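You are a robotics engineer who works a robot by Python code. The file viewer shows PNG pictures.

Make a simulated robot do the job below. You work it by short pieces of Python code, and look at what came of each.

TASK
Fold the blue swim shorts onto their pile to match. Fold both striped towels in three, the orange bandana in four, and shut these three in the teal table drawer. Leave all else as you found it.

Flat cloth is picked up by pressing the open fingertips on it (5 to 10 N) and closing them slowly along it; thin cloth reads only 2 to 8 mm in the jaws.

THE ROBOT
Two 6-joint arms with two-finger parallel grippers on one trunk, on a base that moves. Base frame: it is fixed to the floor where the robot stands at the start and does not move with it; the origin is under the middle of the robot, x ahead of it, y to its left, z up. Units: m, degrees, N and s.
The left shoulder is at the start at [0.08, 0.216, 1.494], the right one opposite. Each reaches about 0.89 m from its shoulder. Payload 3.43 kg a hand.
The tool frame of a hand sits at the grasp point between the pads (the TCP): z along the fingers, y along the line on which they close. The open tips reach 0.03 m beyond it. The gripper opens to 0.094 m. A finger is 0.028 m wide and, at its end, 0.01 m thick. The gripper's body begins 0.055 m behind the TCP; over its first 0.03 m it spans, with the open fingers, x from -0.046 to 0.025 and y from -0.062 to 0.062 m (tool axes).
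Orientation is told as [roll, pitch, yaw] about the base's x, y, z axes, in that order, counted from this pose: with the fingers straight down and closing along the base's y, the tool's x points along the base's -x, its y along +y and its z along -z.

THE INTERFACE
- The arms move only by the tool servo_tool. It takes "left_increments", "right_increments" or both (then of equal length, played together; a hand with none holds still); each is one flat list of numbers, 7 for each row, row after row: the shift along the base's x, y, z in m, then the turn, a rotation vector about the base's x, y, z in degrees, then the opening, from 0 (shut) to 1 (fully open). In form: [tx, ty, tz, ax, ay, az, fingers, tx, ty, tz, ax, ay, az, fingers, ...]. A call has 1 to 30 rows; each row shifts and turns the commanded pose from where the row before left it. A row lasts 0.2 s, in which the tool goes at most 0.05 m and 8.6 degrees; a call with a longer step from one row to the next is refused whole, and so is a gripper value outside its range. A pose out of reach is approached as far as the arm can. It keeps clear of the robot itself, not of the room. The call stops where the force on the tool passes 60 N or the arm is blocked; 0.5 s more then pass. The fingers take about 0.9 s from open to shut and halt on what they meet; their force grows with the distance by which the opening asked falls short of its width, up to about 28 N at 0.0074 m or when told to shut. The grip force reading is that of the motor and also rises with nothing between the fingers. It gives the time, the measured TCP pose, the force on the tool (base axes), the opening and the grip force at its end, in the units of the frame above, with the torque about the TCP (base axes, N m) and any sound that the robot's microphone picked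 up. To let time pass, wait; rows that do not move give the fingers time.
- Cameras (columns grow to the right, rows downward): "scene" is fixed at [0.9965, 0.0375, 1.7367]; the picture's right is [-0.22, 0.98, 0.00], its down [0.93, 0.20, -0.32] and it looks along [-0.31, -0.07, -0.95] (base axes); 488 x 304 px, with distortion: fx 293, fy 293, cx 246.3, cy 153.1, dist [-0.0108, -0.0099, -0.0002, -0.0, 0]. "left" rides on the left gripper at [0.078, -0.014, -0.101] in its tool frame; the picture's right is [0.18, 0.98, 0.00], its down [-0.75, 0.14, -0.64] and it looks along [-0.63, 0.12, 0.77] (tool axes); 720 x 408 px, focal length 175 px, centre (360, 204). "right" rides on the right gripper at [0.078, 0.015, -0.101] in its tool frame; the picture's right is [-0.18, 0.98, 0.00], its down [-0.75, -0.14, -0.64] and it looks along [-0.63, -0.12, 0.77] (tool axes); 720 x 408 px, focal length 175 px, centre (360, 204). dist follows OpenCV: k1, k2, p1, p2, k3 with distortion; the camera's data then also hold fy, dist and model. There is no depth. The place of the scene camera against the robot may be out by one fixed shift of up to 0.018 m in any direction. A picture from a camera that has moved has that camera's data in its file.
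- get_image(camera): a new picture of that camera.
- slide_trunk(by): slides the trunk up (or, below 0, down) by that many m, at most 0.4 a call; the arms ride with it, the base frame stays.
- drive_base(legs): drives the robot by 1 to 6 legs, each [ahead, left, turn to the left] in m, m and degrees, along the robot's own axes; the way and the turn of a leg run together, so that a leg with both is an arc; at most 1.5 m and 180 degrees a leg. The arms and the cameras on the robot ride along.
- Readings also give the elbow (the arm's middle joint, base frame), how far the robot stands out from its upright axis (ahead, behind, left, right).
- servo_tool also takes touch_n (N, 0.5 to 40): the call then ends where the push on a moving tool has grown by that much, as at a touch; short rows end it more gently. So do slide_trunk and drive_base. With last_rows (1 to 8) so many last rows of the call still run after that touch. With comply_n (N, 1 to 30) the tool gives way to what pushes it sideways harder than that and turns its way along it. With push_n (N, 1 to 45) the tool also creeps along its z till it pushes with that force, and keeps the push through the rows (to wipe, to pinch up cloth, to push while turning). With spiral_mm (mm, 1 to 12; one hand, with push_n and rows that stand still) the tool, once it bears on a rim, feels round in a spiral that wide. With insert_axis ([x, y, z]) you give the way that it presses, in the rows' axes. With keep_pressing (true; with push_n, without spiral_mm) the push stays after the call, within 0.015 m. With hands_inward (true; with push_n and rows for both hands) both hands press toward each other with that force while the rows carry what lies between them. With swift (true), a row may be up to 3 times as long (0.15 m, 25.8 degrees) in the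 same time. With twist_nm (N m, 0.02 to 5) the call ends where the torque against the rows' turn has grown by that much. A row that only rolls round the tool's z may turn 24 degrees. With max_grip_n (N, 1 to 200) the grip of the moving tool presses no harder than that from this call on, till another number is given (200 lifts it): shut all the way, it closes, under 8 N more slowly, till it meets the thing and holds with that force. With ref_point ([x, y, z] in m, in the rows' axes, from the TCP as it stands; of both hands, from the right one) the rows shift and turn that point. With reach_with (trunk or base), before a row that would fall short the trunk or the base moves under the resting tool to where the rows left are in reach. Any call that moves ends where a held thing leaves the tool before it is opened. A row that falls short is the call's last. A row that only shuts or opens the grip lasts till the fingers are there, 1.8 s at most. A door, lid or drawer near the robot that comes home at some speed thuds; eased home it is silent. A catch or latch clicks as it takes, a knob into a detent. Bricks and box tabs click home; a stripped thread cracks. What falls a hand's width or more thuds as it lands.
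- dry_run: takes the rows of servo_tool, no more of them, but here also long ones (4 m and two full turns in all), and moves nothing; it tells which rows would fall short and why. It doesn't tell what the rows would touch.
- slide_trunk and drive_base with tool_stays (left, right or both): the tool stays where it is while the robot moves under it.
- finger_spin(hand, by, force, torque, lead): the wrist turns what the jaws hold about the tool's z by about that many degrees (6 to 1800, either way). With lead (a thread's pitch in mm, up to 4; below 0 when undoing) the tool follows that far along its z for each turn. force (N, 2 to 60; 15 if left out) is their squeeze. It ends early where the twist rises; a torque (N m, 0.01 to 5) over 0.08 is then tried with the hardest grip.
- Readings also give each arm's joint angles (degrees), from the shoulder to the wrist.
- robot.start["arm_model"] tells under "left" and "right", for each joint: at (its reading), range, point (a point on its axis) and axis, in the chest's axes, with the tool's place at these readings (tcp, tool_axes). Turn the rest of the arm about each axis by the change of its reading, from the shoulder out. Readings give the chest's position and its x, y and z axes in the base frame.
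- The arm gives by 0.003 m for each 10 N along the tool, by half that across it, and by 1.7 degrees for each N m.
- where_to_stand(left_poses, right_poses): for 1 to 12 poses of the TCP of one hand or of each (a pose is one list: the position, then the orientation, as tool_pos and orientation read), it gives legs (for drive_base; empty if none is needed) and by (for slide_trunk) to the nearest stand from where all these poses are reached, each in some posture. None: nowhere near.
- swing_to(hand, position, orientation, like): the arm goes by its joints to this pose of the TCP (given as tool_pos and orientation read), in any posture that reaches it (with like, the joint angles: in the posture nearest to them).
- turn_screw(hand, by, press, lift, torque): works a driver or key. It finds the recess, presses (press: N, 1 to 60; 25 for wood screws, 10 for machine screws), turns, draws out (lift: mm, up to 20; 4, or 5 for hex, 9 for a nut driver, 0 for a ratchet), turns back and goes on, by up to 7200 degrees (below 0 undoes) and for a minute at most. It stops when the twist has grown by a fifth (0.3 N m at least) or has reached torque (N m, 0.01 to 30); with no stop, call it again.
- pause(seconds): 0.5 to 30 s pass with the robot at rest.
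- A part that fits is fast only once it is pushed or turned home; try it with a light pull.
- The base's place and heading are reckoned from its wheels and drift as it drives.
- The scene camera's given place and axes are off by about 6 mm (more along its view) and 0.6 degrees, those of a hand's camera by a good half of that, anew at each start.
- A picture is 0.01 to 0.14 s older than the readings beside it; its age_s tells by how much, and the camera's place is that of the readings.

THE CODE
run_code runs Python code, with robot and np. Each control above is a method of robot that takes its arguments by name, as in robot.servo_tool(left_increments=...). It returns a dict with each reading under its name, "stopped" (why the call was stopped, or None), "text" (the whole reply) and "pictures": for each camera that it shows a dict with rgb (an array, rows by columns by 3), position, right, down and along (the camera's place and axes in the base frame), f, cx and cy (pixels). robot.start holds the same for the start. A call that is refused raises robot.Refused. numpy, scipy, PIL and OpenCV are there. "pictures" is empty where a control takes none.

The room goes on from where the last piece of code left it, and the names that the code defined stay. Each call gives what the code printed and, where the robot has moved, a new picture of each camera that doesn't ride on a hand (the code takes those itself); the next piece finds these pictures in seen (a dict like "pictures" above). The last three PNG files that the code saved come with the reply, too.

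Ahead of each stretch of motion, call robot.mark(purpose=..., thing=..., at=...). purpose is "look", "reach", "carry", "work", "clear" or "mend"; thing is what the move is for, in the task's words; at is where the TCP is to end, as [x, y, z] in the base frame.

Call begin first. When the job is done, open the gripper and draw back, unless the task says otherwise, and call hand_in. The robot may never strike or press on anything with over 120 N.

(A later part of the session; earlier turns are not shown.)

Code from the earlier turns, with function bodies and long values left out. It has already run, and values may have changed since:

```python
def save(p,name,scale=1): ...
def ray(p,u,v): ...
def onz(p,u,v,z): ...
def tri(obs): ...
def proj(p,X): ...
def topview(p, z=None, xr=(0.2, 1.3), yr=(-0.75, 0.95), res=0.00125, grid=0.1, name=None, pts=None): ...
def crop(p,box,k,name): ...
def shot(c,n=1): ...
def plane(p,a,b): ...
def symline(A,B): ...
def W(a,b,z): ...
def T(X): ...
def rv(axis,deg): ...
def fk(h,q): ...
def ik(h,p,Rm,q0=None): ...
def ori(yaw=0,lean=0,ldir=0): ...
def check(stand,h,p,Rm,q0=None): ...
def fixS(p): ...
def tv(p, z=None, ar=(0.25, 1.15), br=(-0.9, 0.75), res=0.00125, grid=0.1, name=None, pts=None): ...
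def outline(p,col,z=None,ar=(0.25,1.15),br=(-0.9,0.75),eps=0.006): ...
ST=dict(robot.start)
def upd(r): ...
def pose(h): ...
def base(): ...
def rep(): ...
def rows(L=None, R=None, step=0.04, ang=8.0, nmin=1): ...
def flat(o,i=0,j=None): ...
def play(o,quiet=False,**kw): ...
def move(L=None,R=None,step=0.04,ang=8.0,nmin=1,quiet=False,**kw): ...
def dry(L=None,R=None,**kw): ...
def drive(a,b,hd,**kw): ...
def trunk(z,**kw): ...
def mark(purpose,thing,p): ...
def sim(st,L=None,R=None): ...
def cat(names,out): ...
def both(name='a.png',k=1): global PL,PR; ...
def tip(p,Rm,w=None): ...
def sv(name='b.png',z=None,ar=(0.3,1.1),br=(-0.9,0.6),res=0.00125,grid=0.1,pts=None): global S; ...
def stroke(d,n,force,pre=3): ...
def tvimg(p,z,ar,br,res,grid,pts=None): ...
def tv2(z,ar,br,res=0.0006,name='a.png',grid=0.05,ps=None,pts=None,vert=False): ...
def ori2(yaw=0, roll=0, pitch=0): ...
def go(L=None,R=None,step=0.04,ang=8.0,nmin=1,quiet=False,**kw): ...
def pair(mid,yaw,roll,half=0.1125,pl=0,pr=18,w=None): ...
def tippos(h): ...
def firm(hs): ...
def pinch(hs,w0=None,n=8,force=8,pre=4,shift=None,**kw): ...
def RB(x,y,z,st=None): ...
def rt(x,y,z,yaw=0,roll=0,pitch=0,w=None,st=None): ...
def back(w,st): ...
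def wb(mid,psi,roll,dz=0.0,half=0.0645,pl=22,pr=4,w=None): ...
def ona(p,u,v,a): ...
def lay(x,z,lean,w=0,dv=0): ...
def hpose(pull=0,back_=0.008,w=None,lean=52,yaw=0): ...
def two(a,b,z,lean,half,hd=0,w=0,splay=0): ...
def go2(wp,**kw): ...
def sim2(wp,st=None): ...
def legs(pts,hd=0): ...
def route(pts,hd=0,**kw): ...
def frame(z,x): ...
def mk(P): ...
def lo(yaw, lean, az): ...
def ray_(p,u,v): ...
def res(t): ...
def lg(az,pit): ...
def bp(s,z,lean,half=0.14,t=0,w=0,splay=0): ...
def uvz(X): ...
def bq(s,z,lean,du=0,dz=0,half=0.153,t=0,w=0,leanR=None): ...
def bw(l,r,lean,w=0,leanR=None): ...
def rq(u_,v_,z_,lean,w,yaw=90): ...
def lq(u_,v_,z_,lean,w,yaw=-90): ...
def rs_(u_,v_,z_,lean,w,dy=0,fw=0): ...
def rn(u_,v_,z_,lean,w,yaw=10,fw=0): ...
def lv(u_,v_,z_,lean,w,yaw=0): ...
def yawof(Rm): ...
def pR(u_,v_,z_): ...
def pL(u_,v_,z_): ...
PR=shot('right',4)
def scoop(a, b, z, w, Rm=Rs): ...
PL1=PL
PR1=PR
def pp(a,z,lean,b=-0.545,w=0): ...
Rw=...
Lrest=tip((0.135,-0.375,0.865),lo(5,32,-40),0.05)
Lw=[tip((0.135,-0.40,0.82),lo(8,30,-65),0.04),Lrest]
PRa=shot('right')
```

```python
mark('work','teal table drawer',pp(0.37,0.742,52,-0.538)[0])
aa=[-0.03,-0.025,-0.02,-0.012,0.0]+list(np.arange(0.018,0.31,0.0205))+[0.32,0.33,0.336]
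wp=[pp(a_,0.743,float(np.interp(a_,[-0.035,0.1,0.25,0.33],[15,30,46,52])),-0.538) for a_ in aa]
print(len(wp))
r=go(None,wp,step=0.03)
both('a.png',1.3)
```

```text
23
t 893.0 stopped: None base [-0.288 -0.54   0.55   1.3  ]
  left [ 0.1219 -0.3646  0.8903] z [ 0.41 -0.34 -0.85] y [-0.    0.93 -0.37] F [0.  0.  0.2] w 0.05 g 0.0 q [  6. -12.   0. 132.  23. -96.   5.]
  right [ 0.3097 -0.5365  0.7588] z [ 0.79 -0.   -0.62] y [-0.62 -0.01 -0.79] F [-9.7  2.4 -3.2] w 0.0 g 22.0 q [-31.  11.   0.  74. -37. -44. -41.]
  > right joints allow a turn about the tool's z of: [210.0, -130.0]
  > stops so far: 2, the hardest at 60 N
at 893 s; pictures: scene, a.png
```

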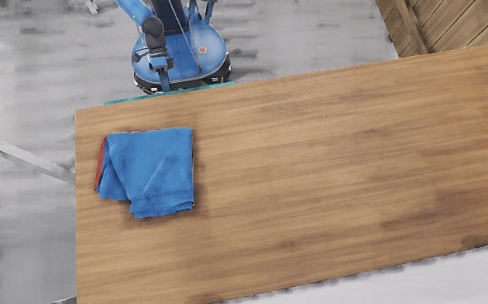

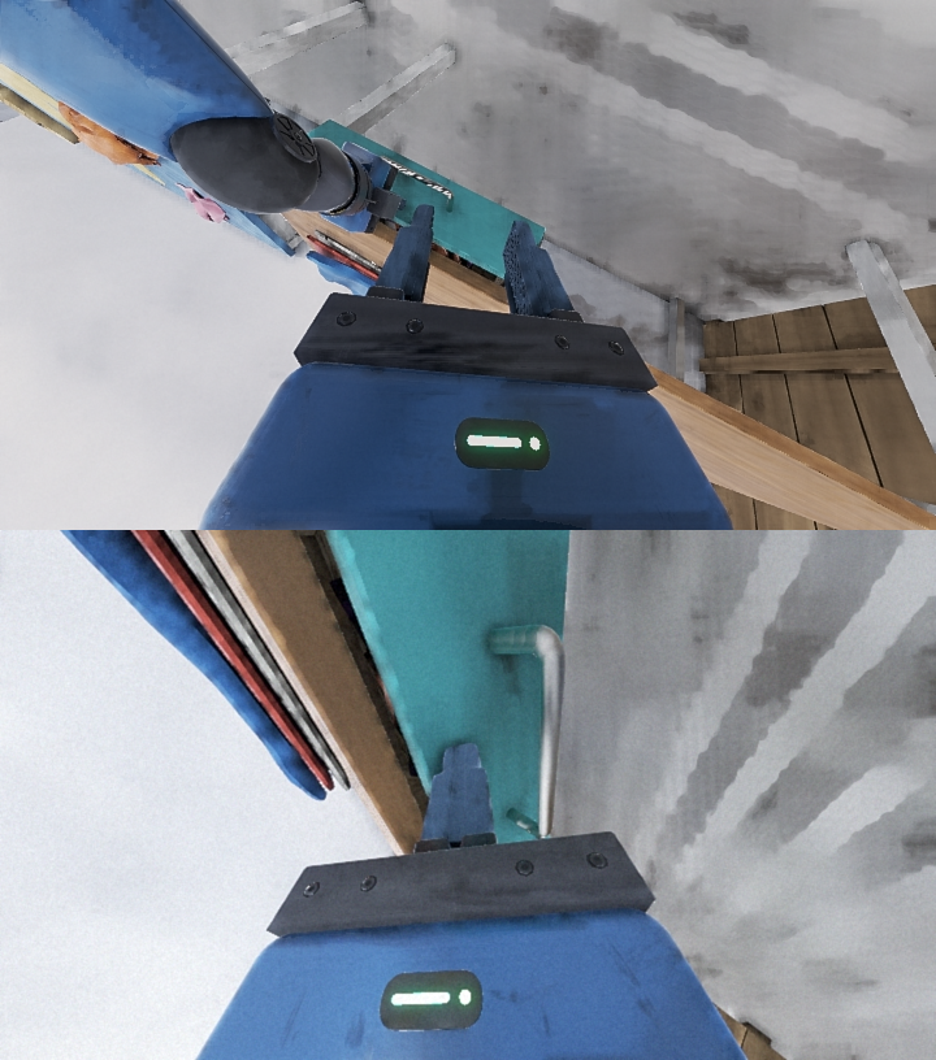

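```python
mark('work','teal table drawer',pp(0.375,0.734,60,-0.538)[0])
go(None,[pp(0.342,0.738,56,-0.538),pp(0.35,0.734,60,-0.538)],step=0.006,quiet=True)
r=go(None,[pp(0.395,0.734,60,-0.538)],step=0.003,touch_n=12)
print(tippos('right'))
both('a.png',1.3)
```

```text
t 897.2 stopped: stopped in row 11 (right hand): the force on the tool changed by as much as was asked; the commanded pose now lies on the row's line, as far along as the tool got base [-0.287 -0.54   0.55   1.3  ]
  left [ 0.1217 -0.3653  0.8906] z [ 0.41 -0.34 -0.85] y [-0.    0.93 -0.37] F [-1.1  1.7  0. ] w 0.05 g 0.1 q [  6. -12.   0. 132.  23. -96.   5.]
  right [ 0.3477 -0.5401  0.7485] z [ 0.87  0.   -0.5 ] y [-0.5   0.   -0.87] F [-4.1 -1.7  2.1] w 0.0 g 22.0 q [-29.  16.   0.  60. -55. -32. -24.]
  > right joints allow a turn about the tool's z of: [190.0, -150.0]
  > heard: click
  > stops so far: 2, the hardest at 60 N
  > stopped in row 11 (right hand): the force on the tool changed by as much as was asked; the commanded pose now lies on the row's line, as far along as the tool got
[ 0.3737 -0.54    0.7336]
at 897 s; pictures: scene, a.png
```

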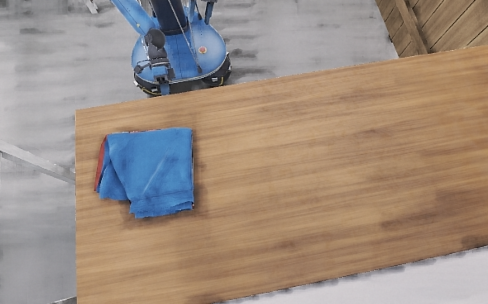

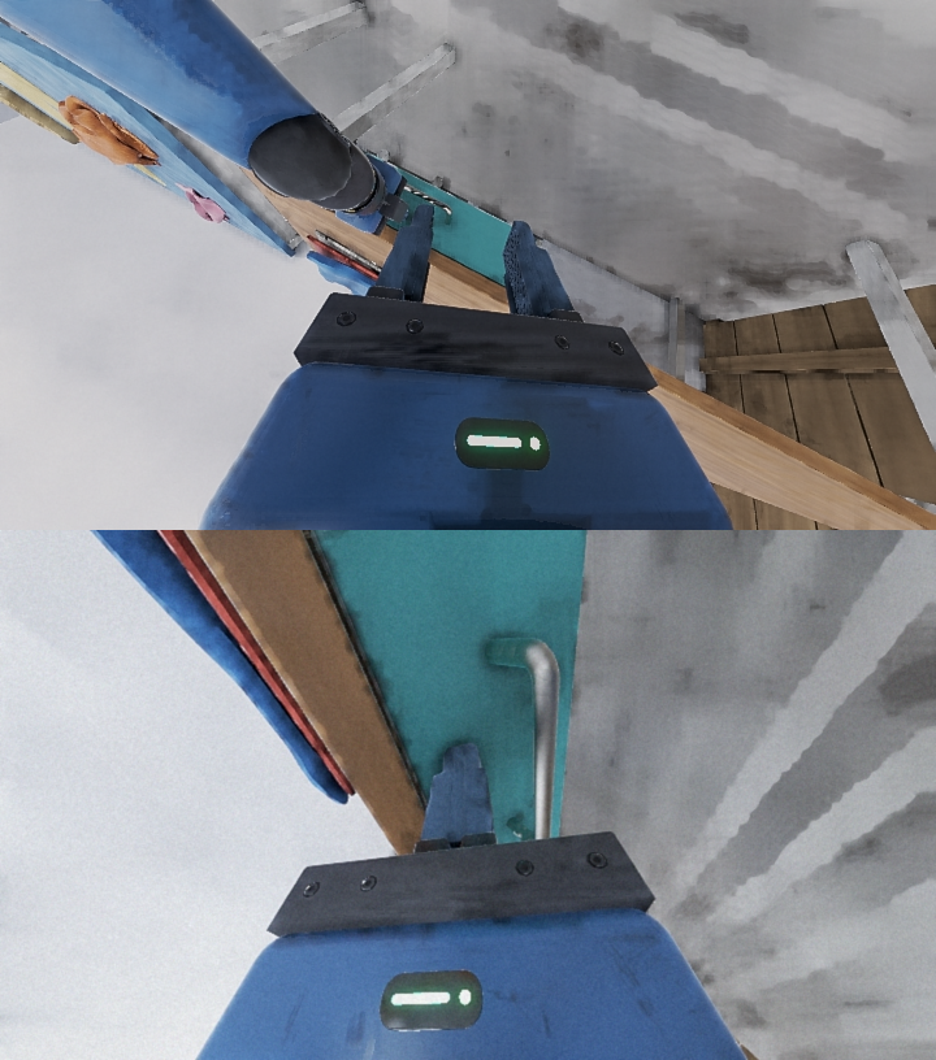

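```python
mark('clear','teal table drawer',pp(0.19,0.85,45,-0.60,0.06)[0])
go(None,[pp(0.34,0.748,59,-0.541,0.0),pp(0.27,0.79,54,-0.56,0.03),pp(0.19,0.85,45,-0.60,0.06)],step=0.03)
PRb=PR
both('a.png',1.3)
S=shot('scene',6); crop(S,(70,90,230,240),6,'s.png')
save(robot.start['pictures']['scene'],'s0.png',2)
```

```text
t 899.7 stopped: None base [-0.288 -0.54   0.55   1.3  ]
  left [ 0.1222 -0.3648  0.8901] z [ 0.41 -0.34 -0.85] y [-0.    0.93 -0.37] F [-0.9  1.3 -0.5] w 0.05 g 0.0 q [  6. -12.   0. 132.  23. -96.   5.]
  right [ 0.1703 -0.5994  0.8718] z [ 0.7  -0.01 -0.71] y [-0.71  0.   -0.7 ] F [-0.8 -0.5  1.5] w 0.0598 g 0.1 q [-34. -10.   0. 121. -25. -74. -56.]
  > right joints allow a turn about the tool's z of: [220.0, -110.0]
  > stops so far: 2, the hardest at 60 N
at 900 s; pictures: scene, a.png, s.png, s0.png
```

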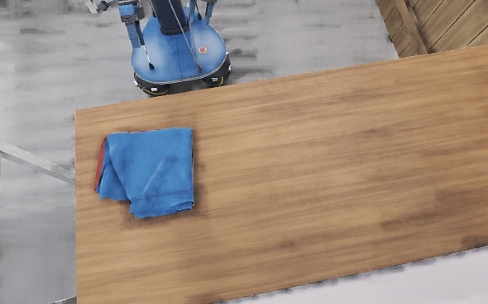

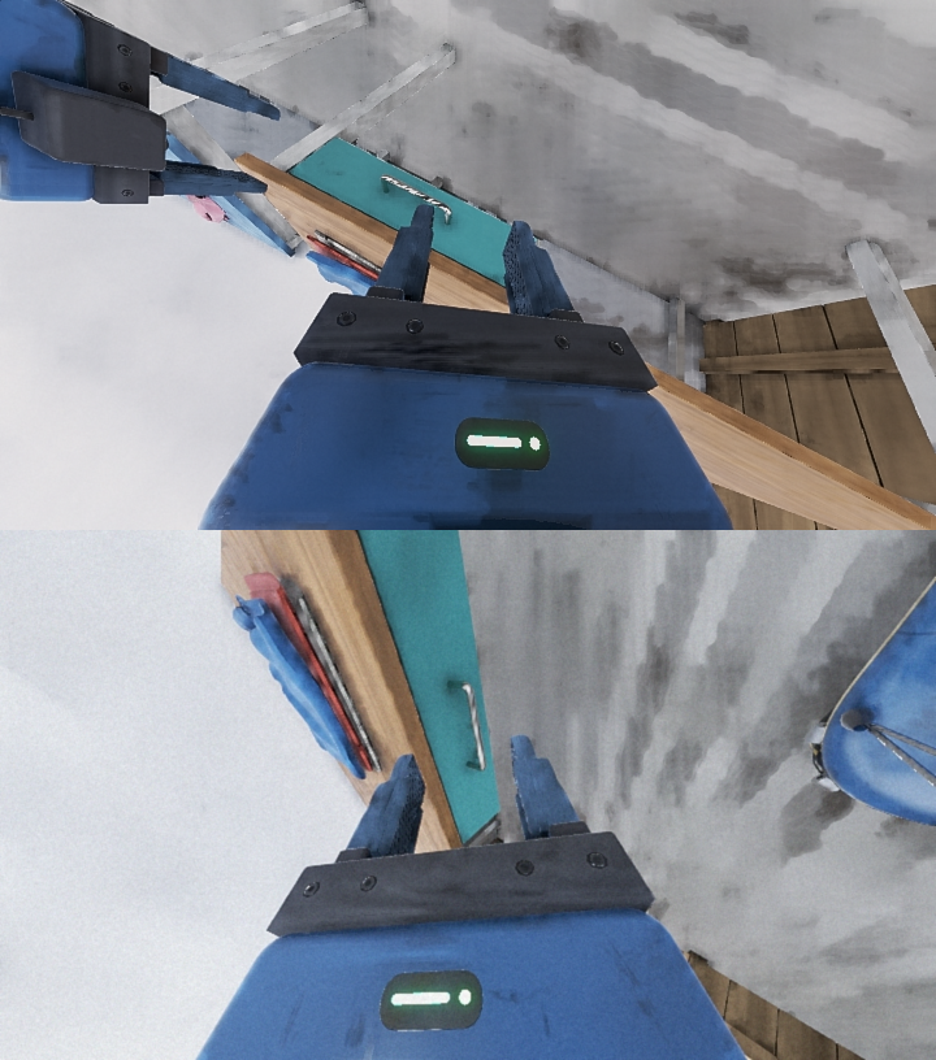

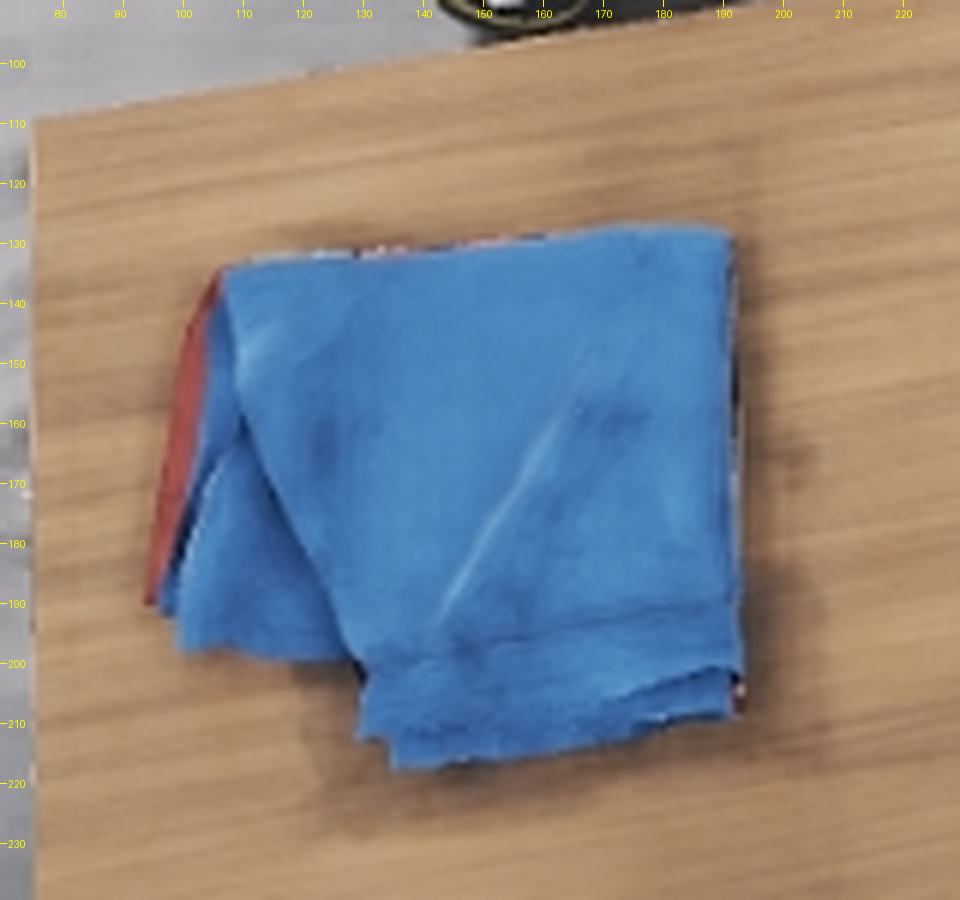

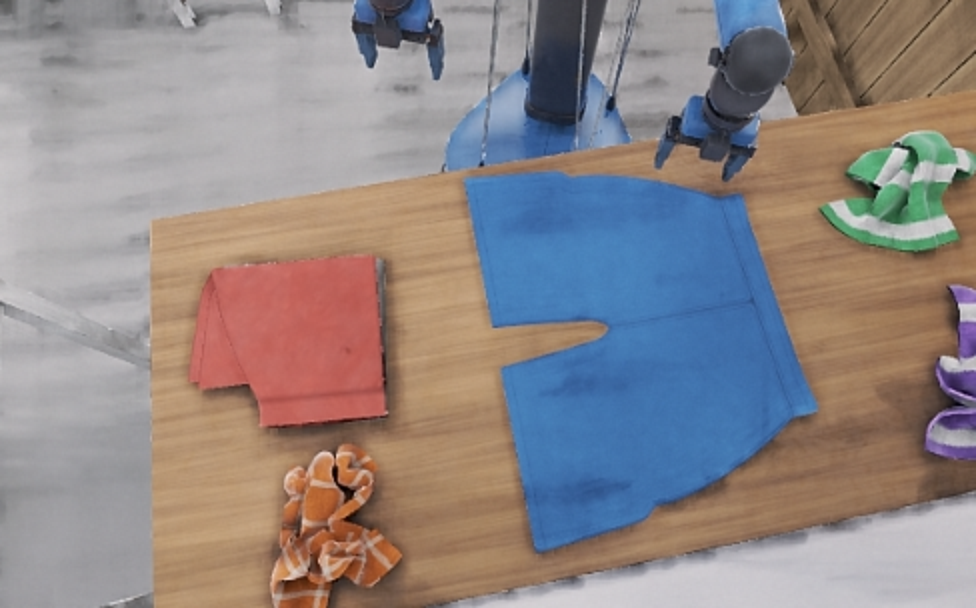

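Request:
hand_in()

```text
Handed in.
```

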